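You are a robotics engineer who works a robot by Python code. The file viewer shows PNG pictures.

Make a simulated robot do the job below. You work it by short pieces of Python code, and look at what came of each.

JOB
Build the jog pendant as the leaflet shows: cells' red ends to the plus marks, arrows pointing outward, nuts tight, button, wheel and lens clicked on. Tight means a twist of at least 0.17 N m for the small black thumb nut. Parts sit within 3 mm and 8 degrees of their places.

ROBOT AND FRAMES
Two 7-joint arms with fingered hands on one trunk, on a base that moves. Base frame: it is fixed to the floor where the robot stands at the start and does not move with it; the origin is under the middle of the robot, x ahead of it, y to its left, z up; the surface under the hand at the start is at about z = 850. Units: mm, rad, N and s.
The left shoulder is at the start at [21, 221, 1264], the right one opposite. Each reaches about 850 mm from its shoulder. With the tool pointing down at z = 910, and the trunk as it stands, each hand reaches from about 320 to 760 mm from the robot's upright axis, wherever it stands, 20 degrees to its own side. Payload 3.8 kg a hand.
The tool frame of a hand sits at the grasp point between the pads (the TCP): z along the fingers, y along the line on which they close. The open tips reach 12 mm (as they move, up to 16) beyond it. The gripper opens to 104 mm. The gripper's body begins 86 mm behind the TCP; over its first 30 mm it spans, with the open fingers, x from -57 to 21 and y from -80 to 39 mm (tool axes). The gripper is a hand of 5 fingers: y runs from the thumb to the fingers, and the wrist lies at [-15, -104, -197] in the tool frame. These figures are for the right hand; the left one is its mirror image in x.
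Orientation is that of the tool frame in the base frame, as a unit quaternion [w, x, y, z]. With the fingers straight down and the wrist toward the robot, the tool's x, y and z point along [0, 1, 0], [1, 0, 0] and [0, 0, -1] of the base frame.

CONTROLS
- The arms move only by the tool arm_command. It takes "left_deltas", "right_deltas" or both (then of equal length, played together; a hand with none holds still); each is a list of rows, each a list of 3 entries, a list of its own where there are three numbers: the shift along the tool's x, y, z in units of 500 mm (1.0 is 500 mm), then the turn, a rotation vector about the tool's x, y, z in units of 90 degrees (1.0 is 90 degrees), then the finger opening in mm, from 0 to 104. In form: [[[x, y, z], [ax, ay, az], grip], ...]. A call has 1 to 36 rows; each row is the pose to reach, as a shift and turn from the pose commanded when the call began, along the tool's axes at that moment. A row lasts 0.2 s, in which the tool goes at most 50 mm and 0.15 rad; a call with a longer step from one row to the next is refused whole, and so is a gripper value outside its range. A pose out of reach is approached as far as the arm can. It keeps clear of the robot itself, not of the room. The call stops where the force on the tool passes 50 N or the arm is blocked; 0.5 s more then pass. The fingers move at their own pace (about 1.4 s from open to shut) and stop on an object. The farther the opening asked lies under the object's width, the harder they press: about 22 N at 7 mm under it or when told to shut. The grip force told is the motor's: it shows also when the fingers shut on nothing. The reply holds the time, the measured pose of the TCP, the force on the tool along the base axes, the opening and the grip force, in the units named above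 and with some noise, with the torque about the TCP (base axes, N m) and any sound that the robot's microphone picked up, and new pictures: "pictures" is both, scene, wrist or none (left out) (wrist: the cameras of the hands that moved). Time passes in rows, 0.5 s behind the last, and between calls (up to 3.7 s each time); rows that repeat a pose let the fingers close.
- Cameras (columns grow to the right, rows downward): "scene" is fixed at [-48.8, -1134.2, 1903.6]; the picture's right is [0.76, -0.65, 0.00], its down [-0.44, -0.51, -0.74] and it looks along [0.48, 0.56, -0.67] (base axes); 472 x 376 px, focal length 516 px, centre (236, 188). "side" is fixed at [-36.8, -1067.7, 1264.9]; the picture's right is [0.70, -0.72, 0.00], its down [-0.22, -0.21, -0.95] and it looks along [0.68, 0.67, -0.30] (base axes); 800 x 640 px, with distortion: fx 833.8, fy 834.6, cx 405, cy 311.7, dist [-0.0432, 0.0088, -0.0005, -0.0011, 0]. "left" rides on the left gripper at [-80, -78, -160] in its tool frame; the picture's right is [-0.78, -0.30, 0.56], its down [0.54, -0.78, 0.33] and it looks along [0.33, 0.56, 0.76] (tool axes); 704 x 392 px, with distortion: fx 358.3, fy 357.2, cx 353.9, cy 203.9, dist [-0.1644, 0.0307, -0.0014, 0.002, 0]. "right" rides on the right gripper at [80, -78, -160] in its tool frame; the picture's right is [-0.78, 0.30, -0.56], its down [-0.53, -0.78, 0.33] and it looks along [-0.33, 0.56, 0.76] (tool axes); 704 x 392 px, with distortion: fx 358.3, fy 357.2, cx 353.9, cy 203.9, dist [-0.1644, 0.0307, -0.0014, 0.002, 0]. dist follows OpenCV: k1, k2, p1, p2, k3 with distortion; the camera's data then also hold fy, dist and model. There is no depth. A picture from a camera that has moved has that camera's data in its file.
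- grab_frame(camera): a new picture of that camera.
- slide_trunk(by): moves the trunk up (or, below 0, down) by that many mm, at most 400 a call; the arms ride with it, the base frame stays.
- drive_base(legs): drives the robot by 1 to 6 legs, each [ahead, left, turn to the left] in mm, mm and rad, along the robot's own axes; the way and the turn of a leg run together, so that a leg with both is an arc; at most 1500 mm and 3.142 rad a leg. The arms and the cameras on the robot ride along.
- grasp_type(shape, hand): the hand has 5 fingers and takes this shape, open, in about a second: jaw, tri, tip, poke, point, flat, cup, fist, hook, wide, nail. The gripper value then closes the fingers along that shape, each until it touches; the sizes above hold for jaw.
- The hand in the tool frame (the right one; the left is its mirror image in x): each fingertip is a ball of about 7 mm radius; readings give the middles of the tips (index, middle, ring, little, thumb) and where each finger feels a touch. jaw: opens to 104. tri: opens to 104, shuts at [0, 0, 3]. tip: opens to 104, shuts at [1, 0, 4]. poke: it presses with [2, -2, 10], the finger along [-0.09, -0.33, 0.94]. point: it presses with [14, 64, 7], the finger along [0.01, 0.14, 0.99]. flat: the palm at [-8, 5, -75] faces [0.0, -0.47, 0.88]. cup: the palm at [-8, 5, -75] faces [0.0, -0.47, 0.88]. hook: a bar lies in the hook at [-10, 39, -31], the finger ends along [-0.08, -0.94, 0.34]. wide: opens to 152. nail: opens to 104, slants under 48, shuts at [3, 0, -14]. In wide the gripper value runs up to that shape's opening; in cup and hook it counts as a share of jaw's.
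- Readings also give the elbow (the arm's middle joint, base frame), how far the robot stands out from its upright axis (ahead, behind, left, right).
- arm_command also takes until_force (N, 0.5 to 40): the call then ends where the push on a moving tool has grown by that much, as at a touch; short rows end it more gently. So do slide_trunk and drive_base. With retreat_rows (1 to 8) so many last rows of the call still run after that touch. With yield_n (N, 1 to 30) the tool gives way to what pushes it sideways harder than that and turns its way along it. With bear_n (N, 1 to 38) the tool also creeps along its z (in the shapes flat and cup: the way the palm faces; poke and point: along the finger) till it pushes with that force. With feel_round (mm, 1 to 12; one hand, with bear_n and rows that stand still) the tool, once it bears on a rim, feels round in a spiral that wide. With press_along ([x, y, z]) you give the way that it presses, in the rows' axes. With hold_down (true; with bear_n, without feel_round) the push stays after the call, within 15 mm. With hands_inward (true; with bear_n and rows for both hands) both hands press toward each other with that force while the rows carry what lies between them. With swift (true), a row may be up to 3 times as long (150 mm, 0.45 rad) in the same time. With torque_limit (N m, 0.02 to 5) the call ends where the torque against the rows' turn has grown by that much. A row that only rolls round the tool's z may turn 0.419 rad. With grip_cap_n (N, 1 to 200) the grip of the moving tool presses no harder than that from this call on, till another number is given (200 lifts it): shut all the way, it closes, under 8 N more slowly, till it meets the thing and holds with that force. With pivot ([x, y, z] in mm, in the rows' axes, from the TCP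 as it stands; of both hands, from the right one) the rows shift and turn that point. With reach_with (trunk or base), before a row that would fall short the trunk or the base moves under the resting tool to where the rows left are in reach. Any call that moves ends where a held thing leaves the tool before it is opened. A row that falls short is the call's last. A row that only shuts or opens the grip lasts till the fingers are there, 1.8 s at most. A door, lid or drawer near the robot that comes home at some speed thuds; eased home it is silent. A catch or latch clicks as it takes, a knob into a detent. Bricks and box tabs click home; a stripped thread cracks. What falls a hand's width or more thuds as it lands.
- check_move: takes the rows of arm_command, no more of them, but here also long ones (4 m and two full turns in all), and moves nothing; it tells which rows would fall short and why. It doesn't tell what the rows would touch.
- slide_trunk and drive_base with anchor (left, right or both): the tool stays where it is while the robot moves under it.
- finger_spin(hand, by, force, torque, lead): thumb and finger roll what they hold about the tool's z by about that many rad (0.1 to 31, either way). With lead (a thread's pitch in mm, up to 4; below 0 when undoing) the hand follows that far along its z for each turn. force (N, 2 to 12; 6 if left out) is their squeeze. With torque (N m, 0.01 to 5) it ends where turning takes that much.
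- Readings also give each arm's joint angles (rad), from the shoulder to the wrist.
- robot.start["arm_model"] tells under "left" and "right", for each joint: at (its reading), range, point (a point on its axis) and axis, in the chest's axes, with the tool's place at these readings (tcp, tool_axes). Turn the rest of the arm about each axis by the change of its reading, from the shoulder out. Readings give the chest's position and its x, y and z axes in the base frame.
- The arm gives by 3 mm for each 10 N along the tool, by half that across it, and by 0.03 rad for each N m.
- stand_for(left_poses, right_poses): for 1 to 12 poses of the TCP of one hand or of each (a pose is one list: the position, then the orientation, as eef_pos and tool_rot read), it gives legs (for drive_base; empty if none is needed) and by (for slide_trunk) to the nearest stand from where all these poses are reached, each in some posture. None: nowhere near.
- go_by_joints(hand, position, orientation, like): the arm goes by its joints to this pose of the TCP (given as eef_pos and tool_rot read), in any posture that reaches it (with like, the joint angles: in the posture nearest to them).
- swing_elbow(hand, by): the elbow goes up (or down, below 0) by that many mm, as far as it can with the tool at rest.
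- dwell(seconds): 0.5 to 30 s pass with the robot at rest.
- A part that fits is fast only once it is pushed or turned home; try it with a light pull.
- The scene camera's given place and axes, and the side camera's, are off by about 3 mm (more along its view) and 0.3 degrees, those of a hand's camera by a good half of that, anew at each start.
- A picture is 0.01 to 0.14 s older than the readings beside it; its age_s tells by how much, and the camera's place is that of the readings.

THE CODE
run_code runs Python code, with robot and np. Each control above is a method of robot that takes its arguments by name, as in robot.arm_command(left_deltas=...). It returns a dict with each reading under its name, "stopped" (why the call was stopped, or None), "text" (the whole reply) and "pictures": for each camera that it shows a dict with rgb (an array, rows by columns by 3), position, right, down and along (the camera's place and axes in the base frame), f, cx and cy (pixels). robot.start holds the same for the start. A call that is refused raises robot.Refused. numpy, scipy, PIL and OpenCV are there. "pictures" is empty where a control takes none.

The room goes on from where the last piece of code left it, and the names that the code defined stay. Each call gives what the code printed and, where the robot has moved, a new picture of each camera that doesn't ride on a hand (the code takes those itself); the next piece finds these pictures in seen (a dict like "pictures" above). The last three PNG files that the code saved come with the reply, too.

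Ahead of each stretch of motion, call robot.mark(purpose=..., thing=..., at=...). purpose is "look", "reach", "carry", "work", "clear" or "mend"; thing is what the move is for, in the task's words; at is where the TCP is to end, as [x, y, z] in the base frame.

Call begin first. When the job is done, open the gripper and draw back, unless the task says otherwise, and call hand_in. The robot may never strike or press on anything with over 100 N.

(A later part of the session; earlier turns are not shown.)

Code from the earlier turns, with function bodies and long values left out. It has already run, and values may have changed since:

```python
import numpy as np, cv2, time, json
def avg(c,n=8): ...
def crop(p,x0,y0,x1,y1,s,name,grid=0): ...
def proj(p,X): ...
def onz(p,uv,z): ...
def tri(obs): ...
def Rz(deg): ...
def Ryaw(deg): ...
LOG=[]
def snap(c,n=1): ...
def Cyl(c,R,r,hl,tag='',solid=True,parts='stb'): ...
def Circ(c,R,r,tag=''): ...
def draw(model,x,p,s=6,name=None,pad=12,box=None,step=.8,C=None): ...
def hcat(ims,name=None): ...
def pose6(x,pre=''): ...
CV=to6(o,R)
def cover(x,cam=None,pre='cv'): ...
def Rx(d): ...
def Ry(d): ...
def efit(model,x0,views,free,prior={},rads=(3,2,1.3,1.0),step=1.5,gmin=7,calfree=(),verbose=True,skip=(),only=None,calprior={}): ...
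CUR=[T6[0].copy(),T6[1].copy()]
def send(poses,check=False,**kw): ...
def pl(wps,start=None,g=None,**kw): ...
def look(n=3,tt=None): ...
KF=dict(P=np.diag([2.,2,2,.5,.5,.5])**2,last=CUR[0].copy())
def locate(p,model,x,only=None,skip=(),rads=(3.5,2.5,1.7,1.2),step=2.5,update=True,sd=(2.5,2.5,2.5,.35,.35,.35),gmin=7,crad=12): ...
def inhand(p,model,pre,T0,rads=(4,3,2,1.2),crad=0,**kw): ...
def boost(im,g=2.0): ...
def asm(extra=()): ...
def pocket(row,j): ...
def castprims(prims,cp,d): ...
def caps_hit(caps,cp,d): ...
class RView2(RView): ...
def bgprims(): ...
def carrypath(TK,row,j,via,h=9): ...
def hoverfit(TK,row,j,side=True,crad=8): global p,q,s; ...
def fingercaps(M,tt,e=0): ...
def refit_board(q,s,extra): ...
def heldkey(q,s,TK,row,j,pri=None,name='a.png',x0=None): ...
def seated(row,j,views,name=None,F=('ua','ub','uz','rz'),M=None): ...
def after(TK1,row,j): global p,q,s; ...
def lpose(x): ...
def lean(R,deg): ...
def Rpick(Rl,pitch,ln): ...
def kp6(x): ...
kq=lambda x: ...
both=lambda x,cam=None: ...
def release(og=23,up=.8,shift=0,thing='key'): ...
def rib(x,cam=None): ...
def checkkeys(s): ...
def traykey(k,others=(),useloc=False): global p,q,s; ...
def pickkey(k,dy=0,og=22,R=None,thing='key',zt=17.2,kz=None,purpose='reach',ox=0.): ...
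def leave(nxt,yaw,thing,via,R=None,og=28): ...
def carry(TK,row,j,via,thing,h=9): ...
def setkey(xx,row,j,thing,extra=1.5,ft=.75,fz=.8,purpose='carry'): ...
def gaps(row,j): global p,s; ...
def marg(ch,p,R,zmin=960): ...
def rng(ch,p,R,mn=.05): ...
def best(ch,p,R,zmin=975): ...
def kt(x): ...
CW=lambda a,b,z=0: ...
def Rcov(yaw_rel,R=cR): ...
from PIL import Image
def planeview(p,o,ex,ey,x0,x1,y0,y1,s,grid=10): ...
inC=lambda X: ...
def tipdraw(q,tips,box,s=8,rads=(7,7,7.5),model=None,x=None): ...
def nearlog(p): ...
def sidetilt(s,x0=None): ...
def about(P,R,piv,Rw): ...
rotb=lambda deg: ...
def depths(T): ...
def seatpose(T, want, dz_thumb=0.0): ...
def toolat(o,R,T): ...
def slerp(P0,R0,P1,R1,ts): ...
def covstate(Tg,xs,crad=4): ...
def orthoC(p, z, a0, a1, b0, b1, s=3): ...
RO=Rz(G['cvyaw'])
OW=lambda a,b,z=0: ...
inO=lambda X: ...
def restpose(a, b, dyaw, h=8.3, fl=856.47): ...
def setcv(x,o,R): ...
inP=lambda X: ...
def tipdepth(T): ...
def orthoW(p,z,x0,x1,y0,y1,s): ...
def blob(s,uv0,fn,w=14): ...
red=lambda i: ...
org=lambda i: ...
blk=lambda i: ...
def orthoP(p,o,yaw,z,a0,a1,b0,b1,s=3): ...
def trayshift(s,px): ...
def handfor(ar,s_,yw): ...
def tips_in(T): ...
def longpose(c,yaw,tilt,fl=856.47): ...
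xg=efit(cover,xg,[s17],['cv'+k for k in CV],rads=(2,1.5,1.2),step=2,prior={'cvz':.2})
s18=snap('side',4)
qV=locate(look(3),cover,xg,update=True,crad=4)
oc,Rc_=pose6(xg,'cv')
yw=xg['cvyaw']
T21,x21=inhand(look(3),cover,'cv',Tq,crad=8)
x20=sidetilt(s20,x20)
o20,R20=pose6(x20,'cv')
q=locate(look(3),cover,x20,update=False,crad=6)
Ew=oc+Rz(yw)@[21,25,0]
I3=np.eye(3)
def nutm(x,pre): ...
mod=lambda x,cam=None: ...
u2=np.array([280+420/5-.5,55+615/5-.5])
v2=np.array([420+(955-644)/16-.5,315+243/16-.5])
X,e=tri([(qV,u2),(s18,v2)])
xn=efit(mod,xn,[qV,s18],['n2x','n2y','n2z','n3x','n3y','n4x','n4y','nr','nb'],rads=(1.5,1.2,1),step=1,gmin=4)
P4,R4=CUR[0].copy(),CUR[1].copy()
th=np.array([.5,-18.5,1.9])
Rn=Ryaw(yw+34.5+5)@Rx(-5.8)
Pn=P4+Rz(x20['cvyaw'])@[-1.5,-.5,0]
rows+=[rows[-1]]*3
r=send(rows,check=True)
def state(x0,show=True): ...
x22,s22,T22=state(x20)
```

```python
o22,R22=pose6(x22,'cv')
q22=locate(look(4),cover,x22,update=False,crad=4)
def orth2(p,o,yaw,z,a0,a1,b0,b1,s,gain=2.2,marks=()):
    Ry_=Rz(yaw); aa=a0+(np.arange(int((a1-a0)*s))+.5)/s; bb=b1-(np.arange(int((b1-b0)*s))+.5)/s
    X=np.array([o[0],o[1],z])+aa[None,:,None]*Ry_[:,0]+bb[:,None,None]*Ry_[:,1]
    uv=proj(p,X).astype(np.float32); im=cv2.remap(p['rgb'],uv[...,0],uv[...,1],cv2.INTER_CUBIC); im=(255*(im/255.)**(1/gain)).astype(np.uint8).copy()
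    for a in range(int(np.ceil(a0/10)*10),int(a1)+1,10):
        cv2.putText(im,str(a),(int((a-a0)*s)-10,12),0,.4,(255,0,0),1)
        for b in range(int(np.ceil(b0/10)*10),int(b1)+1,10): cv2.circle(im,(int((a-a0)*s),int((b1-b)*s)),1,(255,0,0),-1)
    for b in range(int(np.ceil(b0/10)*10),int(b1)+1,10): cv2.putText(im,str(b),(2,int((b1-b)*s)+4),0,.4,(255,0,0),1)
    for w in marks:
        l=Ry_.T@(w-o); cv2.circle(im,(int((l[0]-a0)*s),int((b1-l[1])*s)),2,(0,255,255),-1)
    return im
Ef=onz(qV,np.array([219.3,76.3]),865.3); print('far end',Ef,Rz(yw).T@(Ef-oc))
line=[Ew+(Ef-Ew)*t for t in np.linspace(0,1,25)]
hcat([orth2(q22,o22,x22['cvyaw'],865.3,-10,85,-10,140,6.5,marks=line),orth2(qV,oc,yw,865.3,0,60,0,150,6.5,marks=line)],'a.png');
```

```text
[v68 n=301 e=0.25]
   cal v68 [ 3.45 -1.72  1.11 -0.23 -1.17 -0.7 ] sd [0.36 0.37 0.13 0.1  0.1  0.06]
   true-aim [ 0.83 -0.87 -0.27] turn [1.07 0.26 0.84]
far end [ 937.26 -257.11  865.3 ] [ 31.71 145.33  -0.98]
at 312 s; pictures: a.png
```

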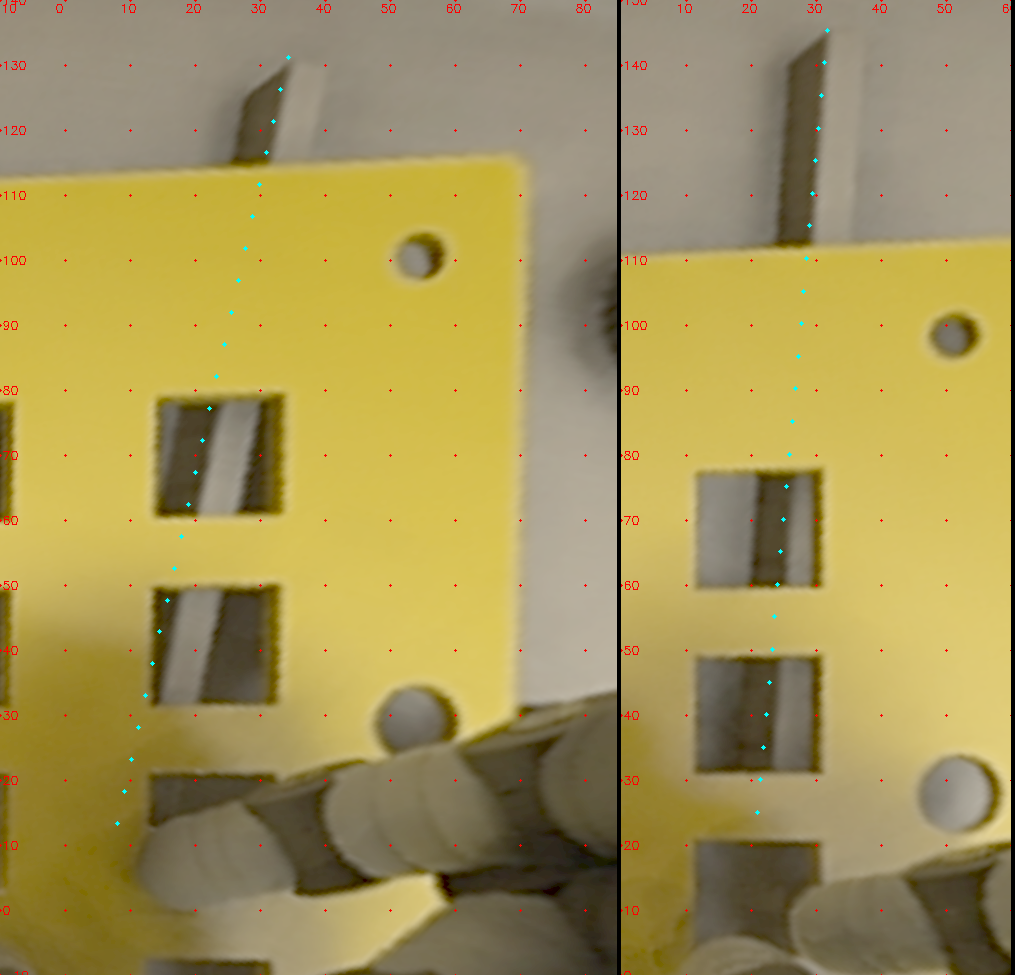

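```python
q22b=dict(q22); q22b['rgb']=avg('right',12)['rgb']
a=orth2(q22b,o22,x22['cvyaw'],865.3,0,45,-5,55,15,gain=1.0)
a=np.clip((a.astype(float)-10)*3,0,255).astype(np.uint8)
c=crop(q22b,320,170,385,265,10,'t_.jpg',10); c=np.clip((c.astype(float)-10)*3,0,255).astype(np.uint8)
hcat([a,c],'a.png')
# rib D near end and rib B for the length
print(onz(s18,np.array([420+(1058-644)/16-.5,315+541/16-.5]),856.5), RO.T@(onz(s18,np.array([420+(1090-644)/16-.5,315+543/16-.5]),856.5)-OW(0,0)))
for nm,u in[('D far inner top',(280+218/5-.5,55+41/5-.5))]:
    w=onz(qV,np.array(u),865.3); print(nm,w,RO.T@(w-OW(0,0)))
print('A far',RO.T@(Ef-OW(0,0)),'Ew',RO.T@(Ew-OW(0,0)))
```

```text
[ 802.26 -331.36  856.5 ] [163.26 138.59 856.5 ]
D far inner top [ 919.06 -353.09  865.3 ] [158.7  255.31 865.3 ]
A far [ 61.02 253.54 865.3 ] Ew [ 61.76 132.74 866.28]
at 312 s; pictures: a.png
```

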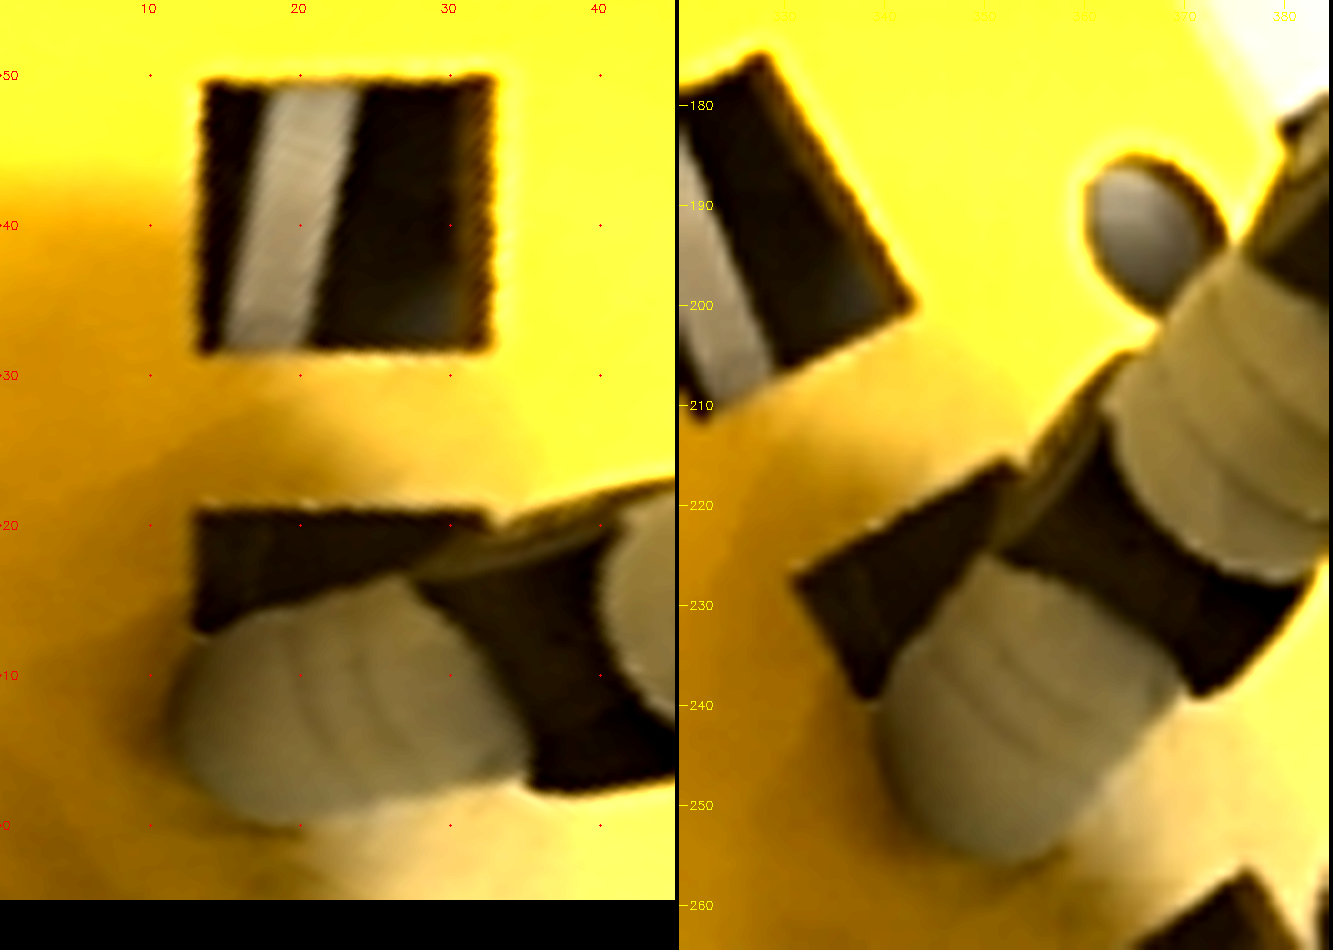

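```python
for L in LOG:
    t=L.get('right_touch')
    if t:
        for i in(0,4):
            if t[i] is not None:
                d=np.array(t[i])-L['right_fingertips'][i]
                if d[2]>5.5: print(L['time_s'],L['right_shape'],'idx' if i==0 else 'thumb',d.round(1),round(np.linalg.norm(d),1),'w',L['right_grip_width'],'Fz',L['right_force'][2])
```

```text
258.1 tri thumb [ 3.9 -4.6  8.3] 10.3 w 38.5 Fz 4.0
263.8 tri thumb [ 2.4 -3.6  6.3] 7.6 w 36.1 Fz 2.6
298.2 tip idx [-0.6 -1.   7.6] 7.7 w 18.4 Fz 6.2
298.2 tip thumb [-0.8 -1.   7.5] 7.6 w 18.4 Fz 6.2
299.3 tip idx [-0.8 -0.6  7.2] 7.3 w 18.0 Fz 9.0
299.3 tip thumb [-0.6 -0.3  8. ] 8.0 w 18.0 Fz 9.0
301.0 tip idx [-1.   0.9  6.1] 6.2 w 18.1 Fz -1.7
301.0 tip thumb [-1.7 -2.5  7.8] 8.4 w 18.1 Fz -1.7
306.0 tip thumb [ 3.4 -2.3  8.5] 9.4 w 26.0 Fz 3.0
at 312 s; pictures: none, as the robot has not moved
```

```python
P5,R5=CUR[0].copy(),CUR[1].copy()
Rn=Ryaw(x22['cvyaw']+34.5-1.5)@Rx(-5.3)@Ry(2.5)
pm=np.array([.9,-1.,2.4])
Pn=P5+R5@pm-Rn@pm+[-2.7,3.0,-3.0]
robot.mark(purpose='mend',thing='yellow cover',at=Pn.round(1).tolist())
rows=pl([(Pn,Rn,18)],v=2.5,w=.025); rows+=[rows[-1]]*3
r=send(rows,check=True); print(r.get('right_touch'))
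state.T=(Rn.T@(R5@T22[0]),Rn.T@R5@T22[1])
x23,s23,T23=state(x22)
```

```text
t 313.0 stopped: None | pos [800.9, -226.8, 868.6] F [-0.5, 0.5, 6.6] T [0.07, 0.02, 0.04] w 24.7 gf 4.5 | q [1.576, 0.723, -1.854, 1.154, 0.923, -1.428, 1.993] elbow [482.4, -350.4, 1162.2]
   > right_mean force: [-0.4, 1.01, 6.25]
   > right_touch: [[-0.1, 13.9, 4.7], -, -, -, [1.0, -17.6, 7.3]]
   > right joints allow a turn about the tool's z of: [0.698, -1.396]
   aim [ 798.43 -225.66  867.5 ] cam-aim [ 3.64 -2.7   2.1 ] eef-aim [ 2.47 -1.14  1.1 ] turn [0.52 0.12 0.54] 7 rows; tips [0.7, 16.5, 2.6] [0.0, -18.5, 4.3]
[[-0.1, 13.9, 4.7], None, None, None, [1.0, -17.6, 7.3]]
   in tool [4.54 0.73 2.24] moved [-0.4   2.28 -0.69] turned (part axes) [1.04 2.13 2.62]
   side: [ 803.94 -225.    867.22  -86.02    2.29   -2.94] corners z [np.float64(859.8), np.float64(868.5), np.float64(865.9), np.float64(874.7)]
   side: [ 804.44 -225.52  867.24  -86.39    2.35   -3.02] corners z [np.float64(859.6), np.float64(868.6), np.float64(865.9), np.float64(874.9)]
   balls in cover [[16.07, 6.43, -0.68], [-13.52, -12.3, -0.02]]
   rib end [ 8.6 13.9] nut2 [72.6 17.6 -2.1] hand fit [ 802.77 -223.82  865.54  -87.04    2.49   -3.9 ]
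at 313 s; pictures: scene, side, a.png
```

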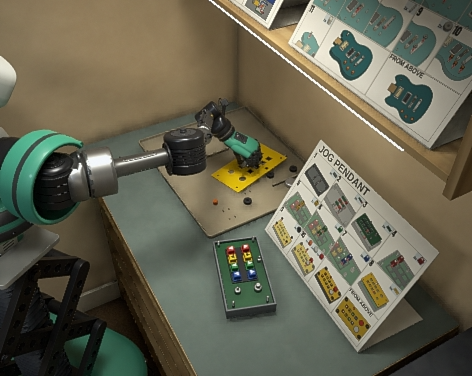

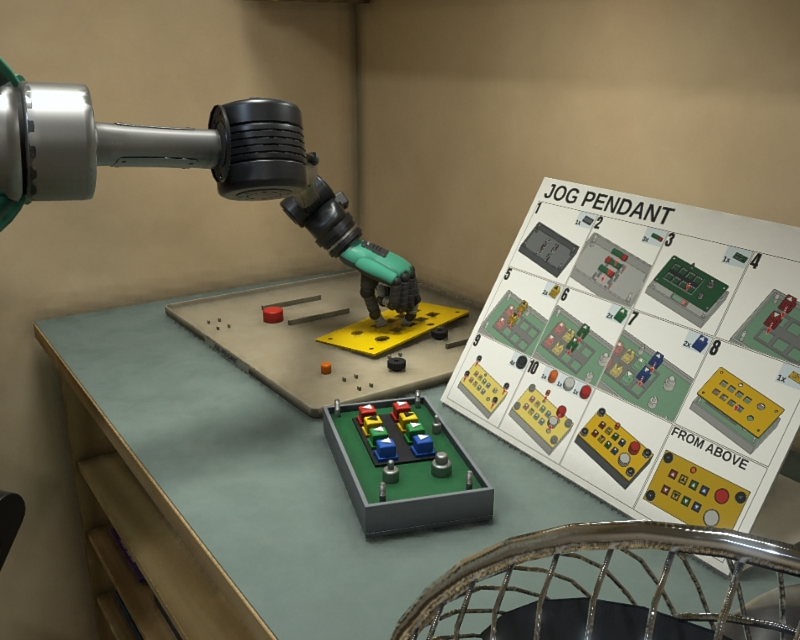

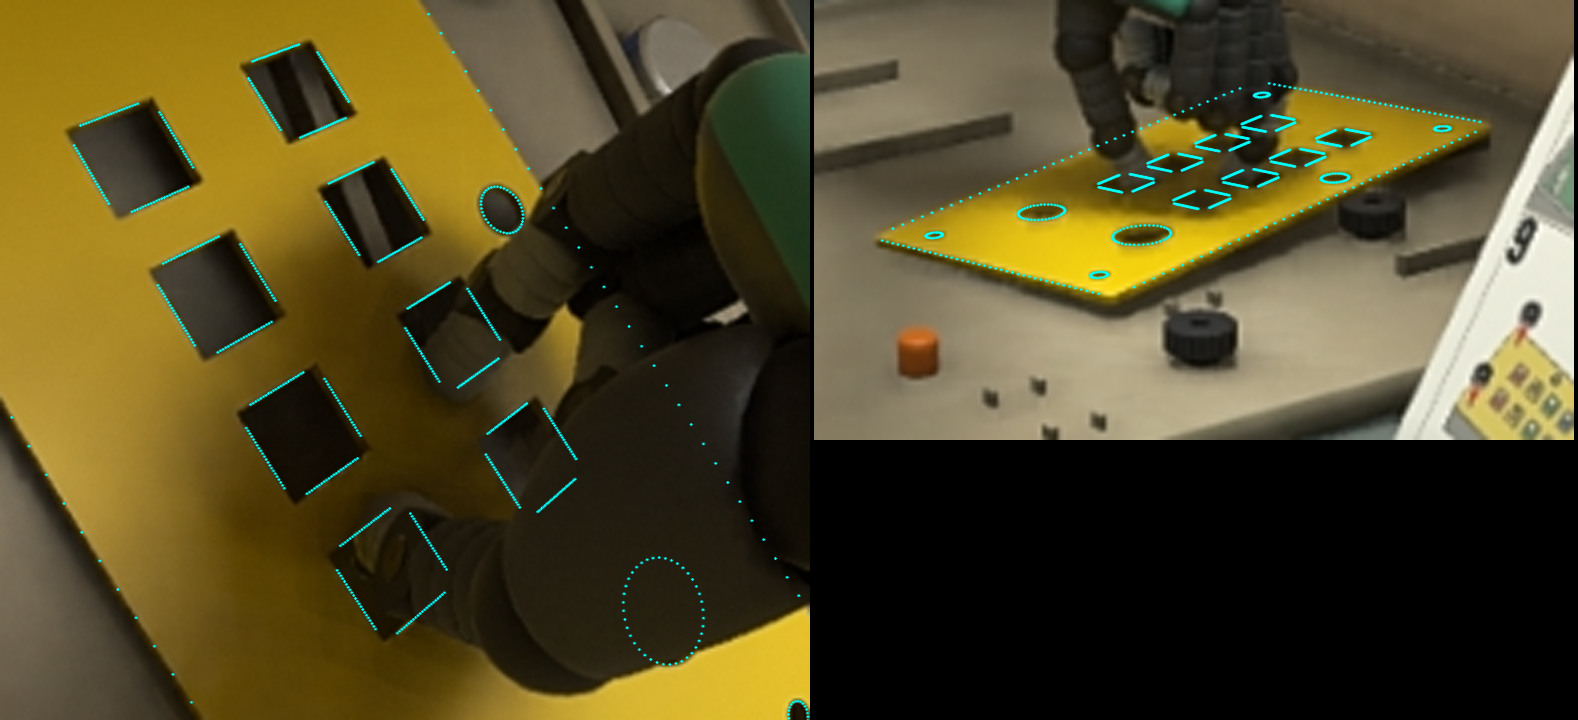

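```python
P6,R6=CUR[0].copy(),CUR[1].copy()
Rn=Rz(2)@R6@Rx(2.6); th=np.array([1.,-17.5,2.4])
Pn=P6+R6@pm-Rn@pm; Pn[2]=P6[2]+(R6@th)[2]-(Rn@th)[2]
print(Pn-P6)
robot.mark(purpose='mend',thing='yellow cover',at=Pn.round(1).tolist())
rows=pl([(Pn,Rn,18)],v=2.5,w=.025); rows+=[rows[-1]]*3
r=send(rows,check=True); print(r.get('right_touch'))
state.T=(Rn.T@(R6@T23[0]),Rn.T@R6@T23[1])
x24,s24,T24=state(x23)
```

```text
[ 0.11 -0.1  -0.78]
t 314.5 stopped: None | pos [801.7, -227.2, 867.4] F [-2.7, 1.0, 8.4] T [-0.01, -0.05, -0.04] w 24.5 gf 3.2 | q [1.574, 0.749, -1.838, 1.162, 0.946, -1.391, 1.943] elbow [480.1, -356.6, 1163.6]
   > right_mean force: [-2.51, 0.38, 6.98]
   > right_touch: [[2.6, 16.0, 4.1], -, -, -, [0.3, -18.0, 3.8]]
   > right joints allow a turn about the tool's z of: [0.698, -1.396]
   aim [ 798.54 -225.76  866.72] cam-aim [ 2.78 -3.54  1.09] eef-aim [ 3.16 -1.44  0.68] turn [0.37 0.11 0.26] 7 rows; tips [1.4, 14.5, 2.3] [0.0, -18.5, 4.3]
[[2.6, 16.0, 4.1], None, None, None, [0.3, -18.0, 3.8]]
   in tool [4.63 0.13 1.58] moved [ 0.13 -0.86 -0.63] turned (part axes) [-0.07  0.2   0.08]
   side: [ 803.71 -224.43  866.98  -86.07    2.26   -2.95] corners z [np.float64(859.6), np.float64(868.2), np.float64(865.7), np.float64(874.4)]
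   side: [ 804.32 -225.06  867.05  -86.56    2.37   -3.  ] corners z [np.float64(859.4), np.float64(868.5), np.float64(865.6), np.float64(874.7)]
   balls in cover [[14.26, 6.72, -1.98], [-12.54, -12.51, 0.04]]
   rib end [ 9. 14.] nut2 [73.1 17.9 -1.9] hand fit [ 802.44 -223.14  865.35  -86.96    2.42   -3.7 ]
at 315 s; pictures: scene, side, a.png
```

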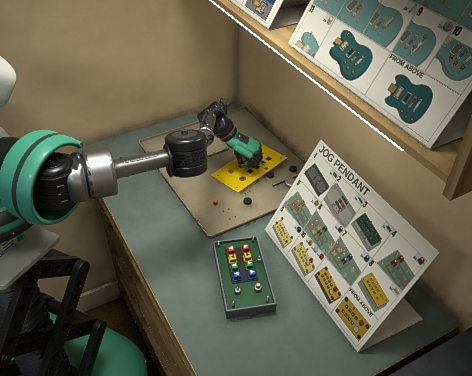

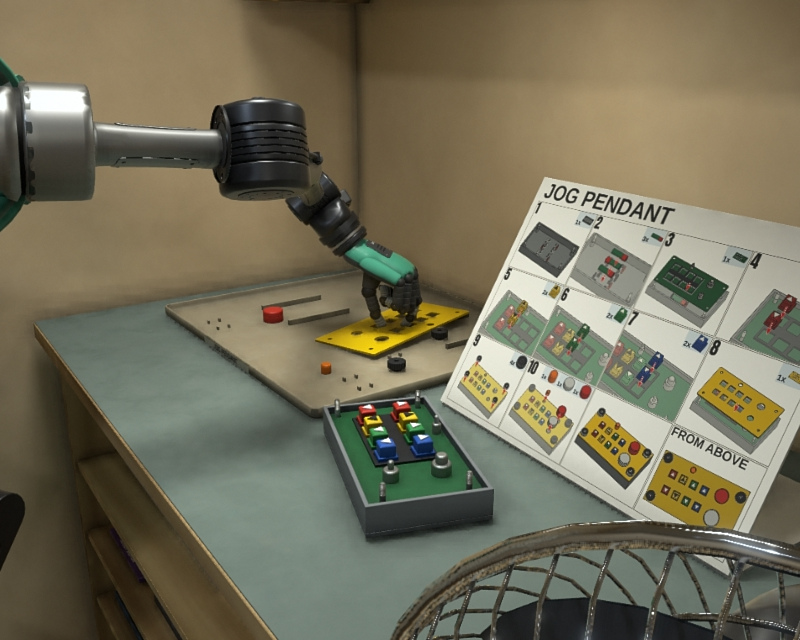

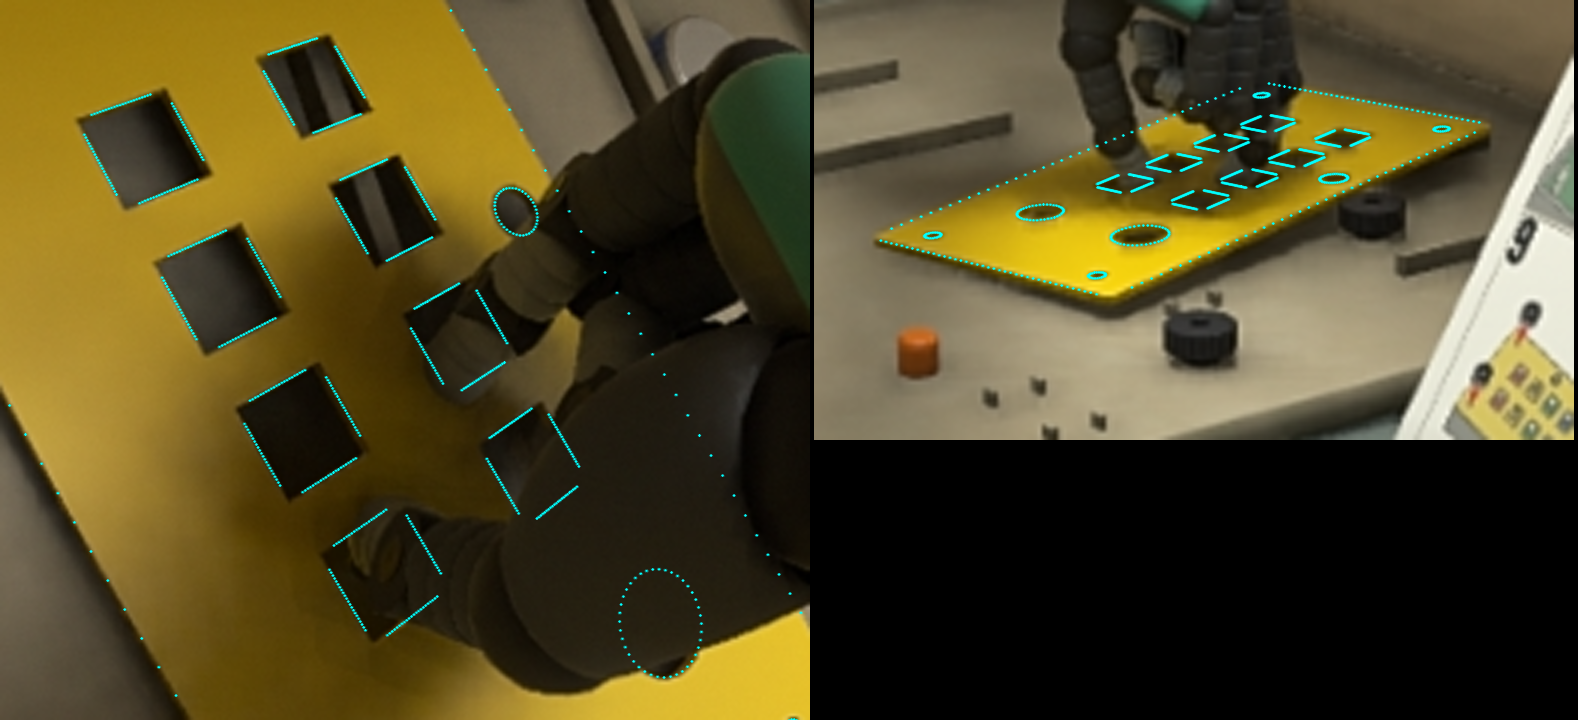

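```python
Pn=CUR[0]+Rz(x24['cvyaw'])@[0,-5.5,0]; Rn=CUR[1]
robot.mark(purpose='mend',thing='yellow cover',at=Pn.round(1).tolist())
rows=pl([(Pn,Rn,18)],v=2.5,w=.025); rows+=[rows[-1]]*3
r=send(rows,check=True); print(r.get('right_touch'))
x25,s25,T25=state(x24)
```

```text
t 316.0 stopped: None | pos [799.0, -227.8, 868.2] F [1.9, 2.2, 5.2] T [-0.01, -0.04, 0.0] w 23.0 gf 3.8 | q [1.576, 0.766, -1.836, 1.194, 0.942, -1.396, 1.955] elbow [477.6, -362.8, 1166.9]
   > right_mean force: [2.51, 1.82, 5.19]
   > right_touch: [[-1.4, 13.5, 2.9], -, -, -, [1.2, -16.7, 5.9]]
   > right joints allow a turn about the tool's z of: [0.698, -1.396]
   aim [ 793.05 -226.09  866.72] cam-aim [ 4.63 -1.89  0.73] eef-aim [ 5.95 -1.71  1.48] turn [0.6  0.07 0.55] 7 rows; tips [-0.1, 15.6, 2.4] [0.0, -18.5, 4.3]
[[-1.4, 13.5, 2.9], None, None, None, [1.2, -16.7, 5.9]]
   in tool [4.62 0.71 1.16] moved [-0.01  0.57 -0.42] turned (part axes) [ 0.07 -0.17 -0.25]
   side: [ 797.66 -224.32  866.48  -84.38    1.17   -2.63] corners z [np.float64(861.5), np.float64(866.0), np.float64(867.0), np.float64(871.5)]
   side: [ 797.95 -224.6   866.53  -84.44    1.21   -2.74] corners z [np.float64(861.3), np.float64(866.0), np.float64(867.1), np.float64(871.7)]
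   balls in cover [[15.46, 5.84, -2.54], [-13.0, -12.86, -0.3]]
   rib end [10.6 20. ] nut2 [74.8 21.6 -0.9] hand fit [ 797.25 -223.94  865.8   -87.22    2.51   -3.86]
at 316 s; pictures: scene, side, a.png
```

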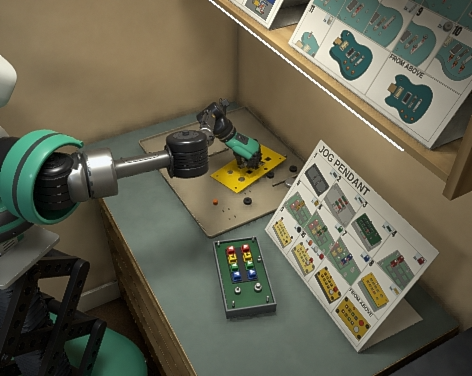

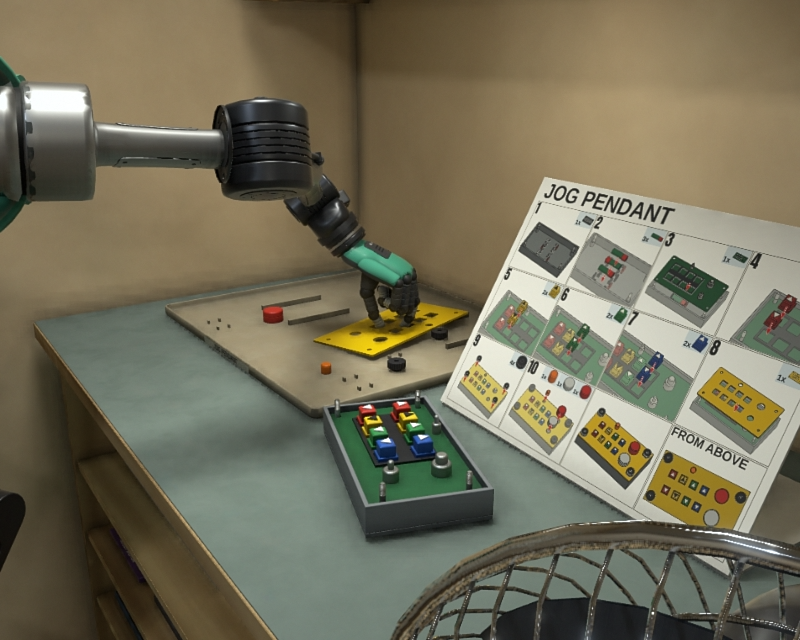

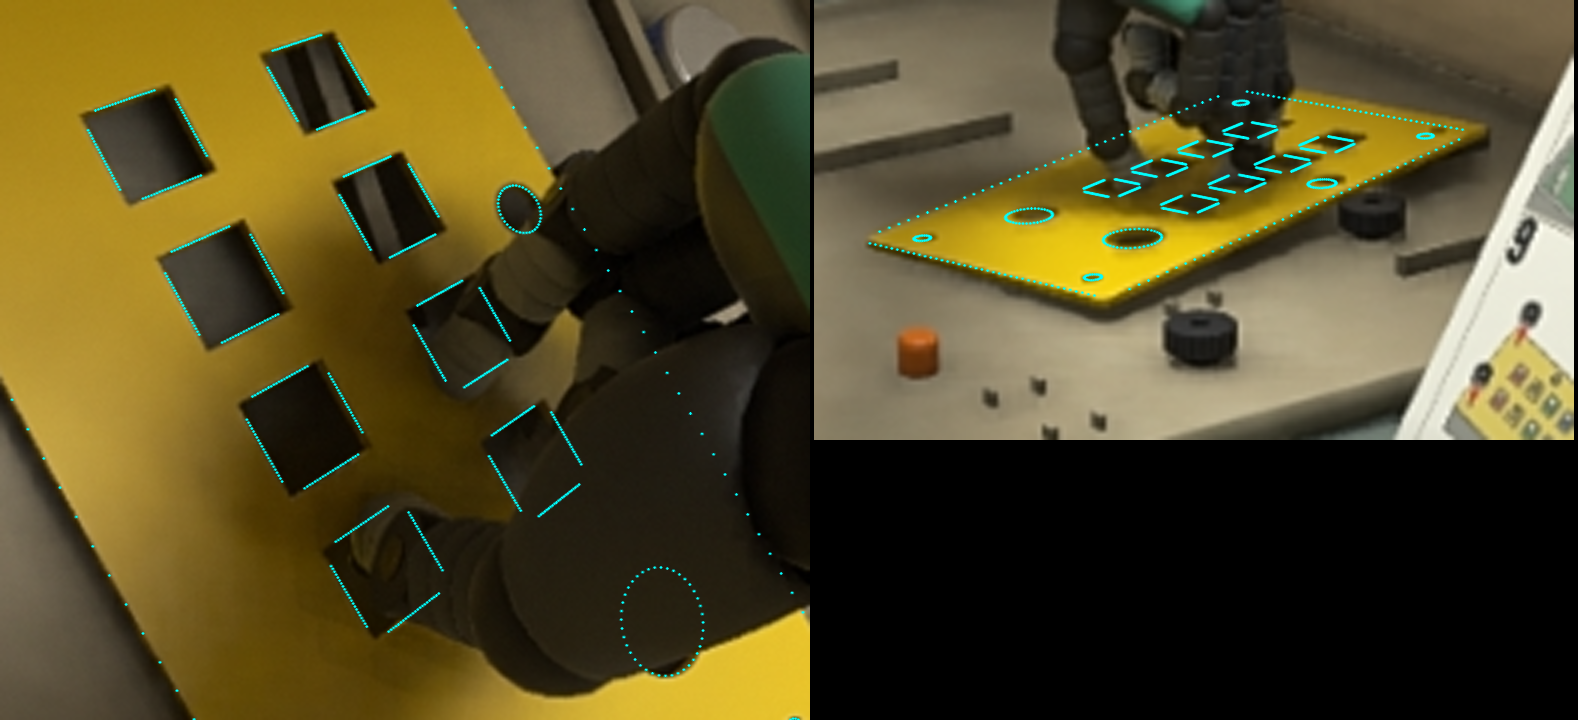

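```python
Pn=CUR[0]+[1.5,1.,0]; Rn=CUR[1]
robot.mark(purpose='carry',thing='yellow cover',at=Pn.round(1).tolist())
r=send([(Pn,Rn,18)]+[(Pn,Rn,10)]*4,grip_cap_n=25); print(r.get('right_touch'))
T26,xh=inhand(look(3),cover,'cv',T25,verbose=False); tipdepth(T26); state.T=T26
s26=snap('side',4); x26=sidetilt(s26,setcv(x24,pose6(x24,'cv')[0]+[-2,0,0],pose6(x24,'cv')[1])); x26=sidetilt(s26,x26)
q=look(3); hcat([tipdraw(q,tipdepth(T26),(280,190,410,340),6,model=cover,x=xh),draw(cover,x26,s26,4,box=(300,280,490,390))],'a.png');
```

```text
t 317.1 stopped: None | pos [799.3, -227.4, 868.1] F [-1.7, -0.1, 6.2] T [0.01, 0.02, -0.03] w 19.6 gf 22.0 | q [1.574, 0.759, -1.833, 1.183, 0.944, -1.396, 1.951] elbow [481.4, -359.2, 1164.0]
   > right_mean force: [-0.36, 0.03, 5.23]
   > right_touch: [[0.7, 12.0, 3.2], -, -, -, [0.3, -16.0, 4.2]]
   > right joints allow a turn about the tool's z of: [0.698, -1.396]
   aim [ 794.55 -225.09  866.72] cam-aim [ 2.57 -3.05  0.94] eef-aim [ 4.75 -2.31  1.38] turn [0.71 0.15 0.17] 5 rows; tips [0.9, 13.6, 2.3] [0.2, -18.5, 2.7]
[[0.7, 12.0, 3.2], None, None, None, [0.3, -16.0, 4.2]]
   in tool [4.5  0.14 1.09] moved [-0.12 -0.57 -0.07] turned (part axes) [ 0.08 -0.07  2.26]
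   balls in cover [[13.87, 5.44, -2.53], [-13.17, -11.77, -0.35]]
   side: [ 801.92 -224.67  866.87  -84.85    2.42   -3.09] corners z [np.float64(859.0), np.float64(868.3), np.float64(865.5), np.float64(874.7)]
   side: [ 801.79 -224.55  866.85  -84.76    2.4    -3.08] corners z [np.float64(859.0), np.float64(868.2), np.float64(865.5), np.float64(874.7)]
   balls in cover [[13.87, 5.44, -2.53], [-13.17, -11.77, -0.35]]
at 317 s; pictures: scene, side, a.png
```

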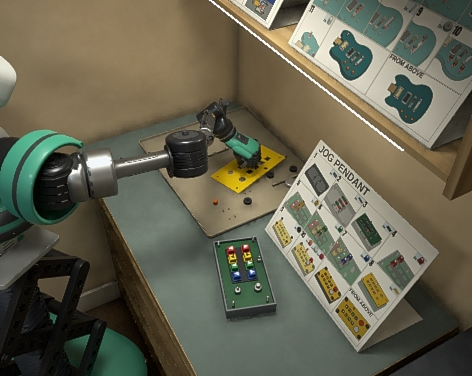

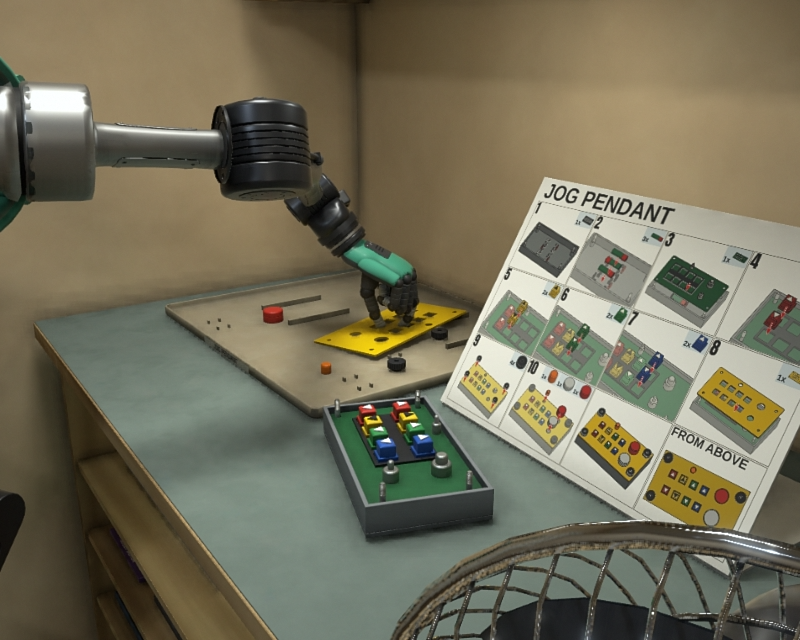

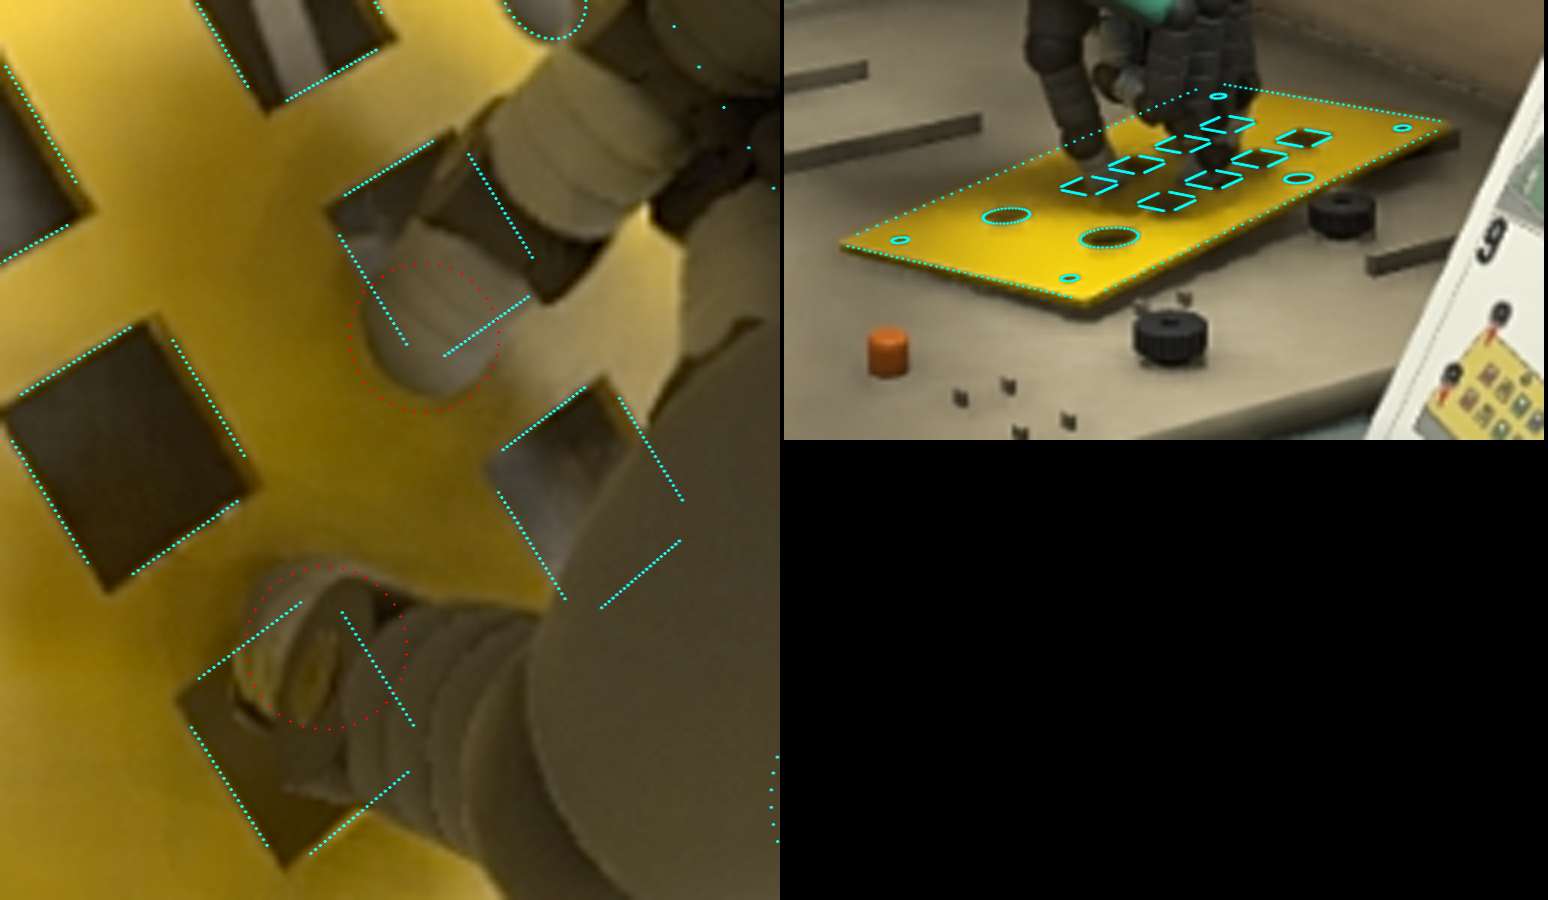

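```python
Pn=CUR[0]+[0,0,5.]; Rn=CUR[1]
rows=pl([(Pn,Rn,10)],v=1.6); rows+=[rows[-1]]*3
r=send(rows); print(r.get('right_touch'))
T27,xh=inhand(look(3),cover,'cv',T26,verbose=False); tipdepth(T27)
s27=snap('side',4); x27=sidetilt(s27,x26)
```

```text
t 319.2 stopped: None | pos [798.0, -225.5, 871.1] F [-0.1, 0.6, 3.8] T [0.06, 0.01, 0.05] w 12.6 gf 15.5 | q [1.58, 0.763, -1.831, 1.189, 0.946, -1.403, 1.946] elbow [479.3, -361.1, 1169.3]
   > right_mean force: [0.0, 0.34, 4.43]
   > right_touch: [[-2.2, 8.8, 6.7], -, -, -, [-14.9, -10.4, 6.9]]
   > right joints allow a turn about the tool's z of: [0.698, -1.396]
   aim [ 794.55 -225.09  871.72] cam-aim [ 4.13 -2.82 -1.14] eef-aim [ 3.45 -0.41 -0.62] turn [0.55 0.32 0.45] 8 rows; tips [1.9, 6.9, 1.2] [-12.6, -9.0, 0.2]
[[-2.2, 8.8, 6.7], None, None, None, [-14.9, -10.4, 6.9]]
   in tool [3.39 2.29 6.45] moved [-1.11  2.16  5.36] turned (part axes) [ 1.45 -1.71 -0.99]
   balls in cover [[5.53, 2.74, 2.98], [-0.14, -17.98, 4.7]]
   side: [ 801.84 -224.61  867.47  -84.67    3.07   -3.78] corners z [np.float64(857.6), np.float64(869.4), np.float64(865.5), np.float64(877.3)]
at 319 s; pictures: scene, side
```

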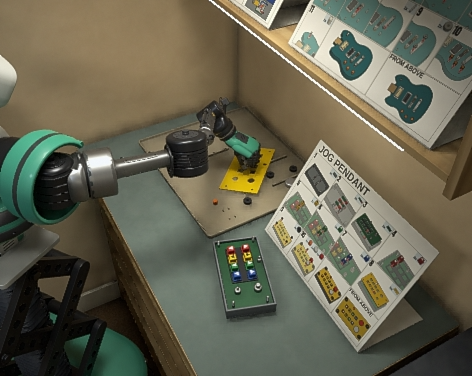

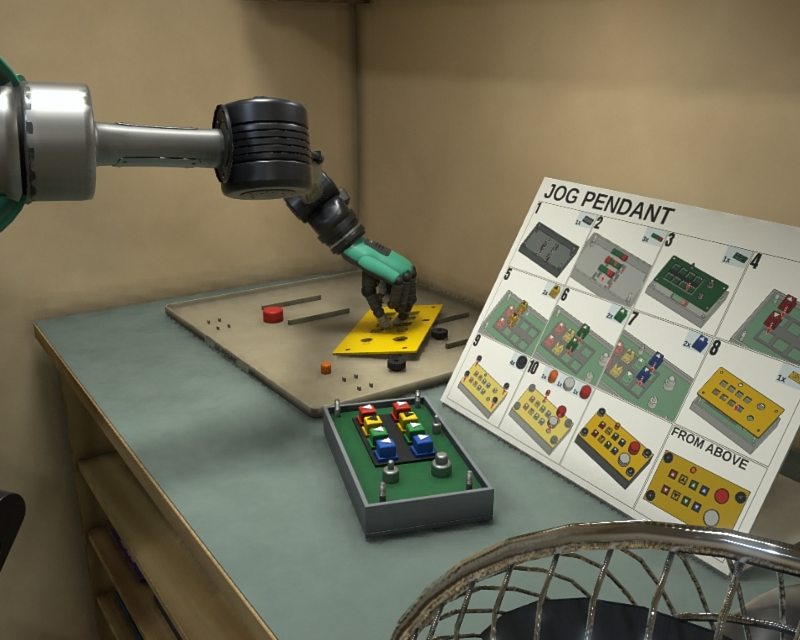

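```python
q=look(4); Image.fromarray(boost(cv2.resize(q['rgb'],None,fx=2,fy=2,interpolation=cv2.INTER_CUBIC),1.3)).save('a.png')
crop(s27,300,270,490,390,7,'b.png',10);
trayshift(s27,[(272,314),(326,368),(396,364)]);
```

```text
button [ 41.7 -20.9   0. ] old frame [11.9 45.1  0. ] 46.6
lens [ 45.1 -25.5   0. ] old frame [15.8 49.4  0. ] 51.8
nut1 [ 49.4 -21.2   0. ] old frame [10.6 52.7  0. ] 53.8
at 319 s; pictures: a.png, b.png
```

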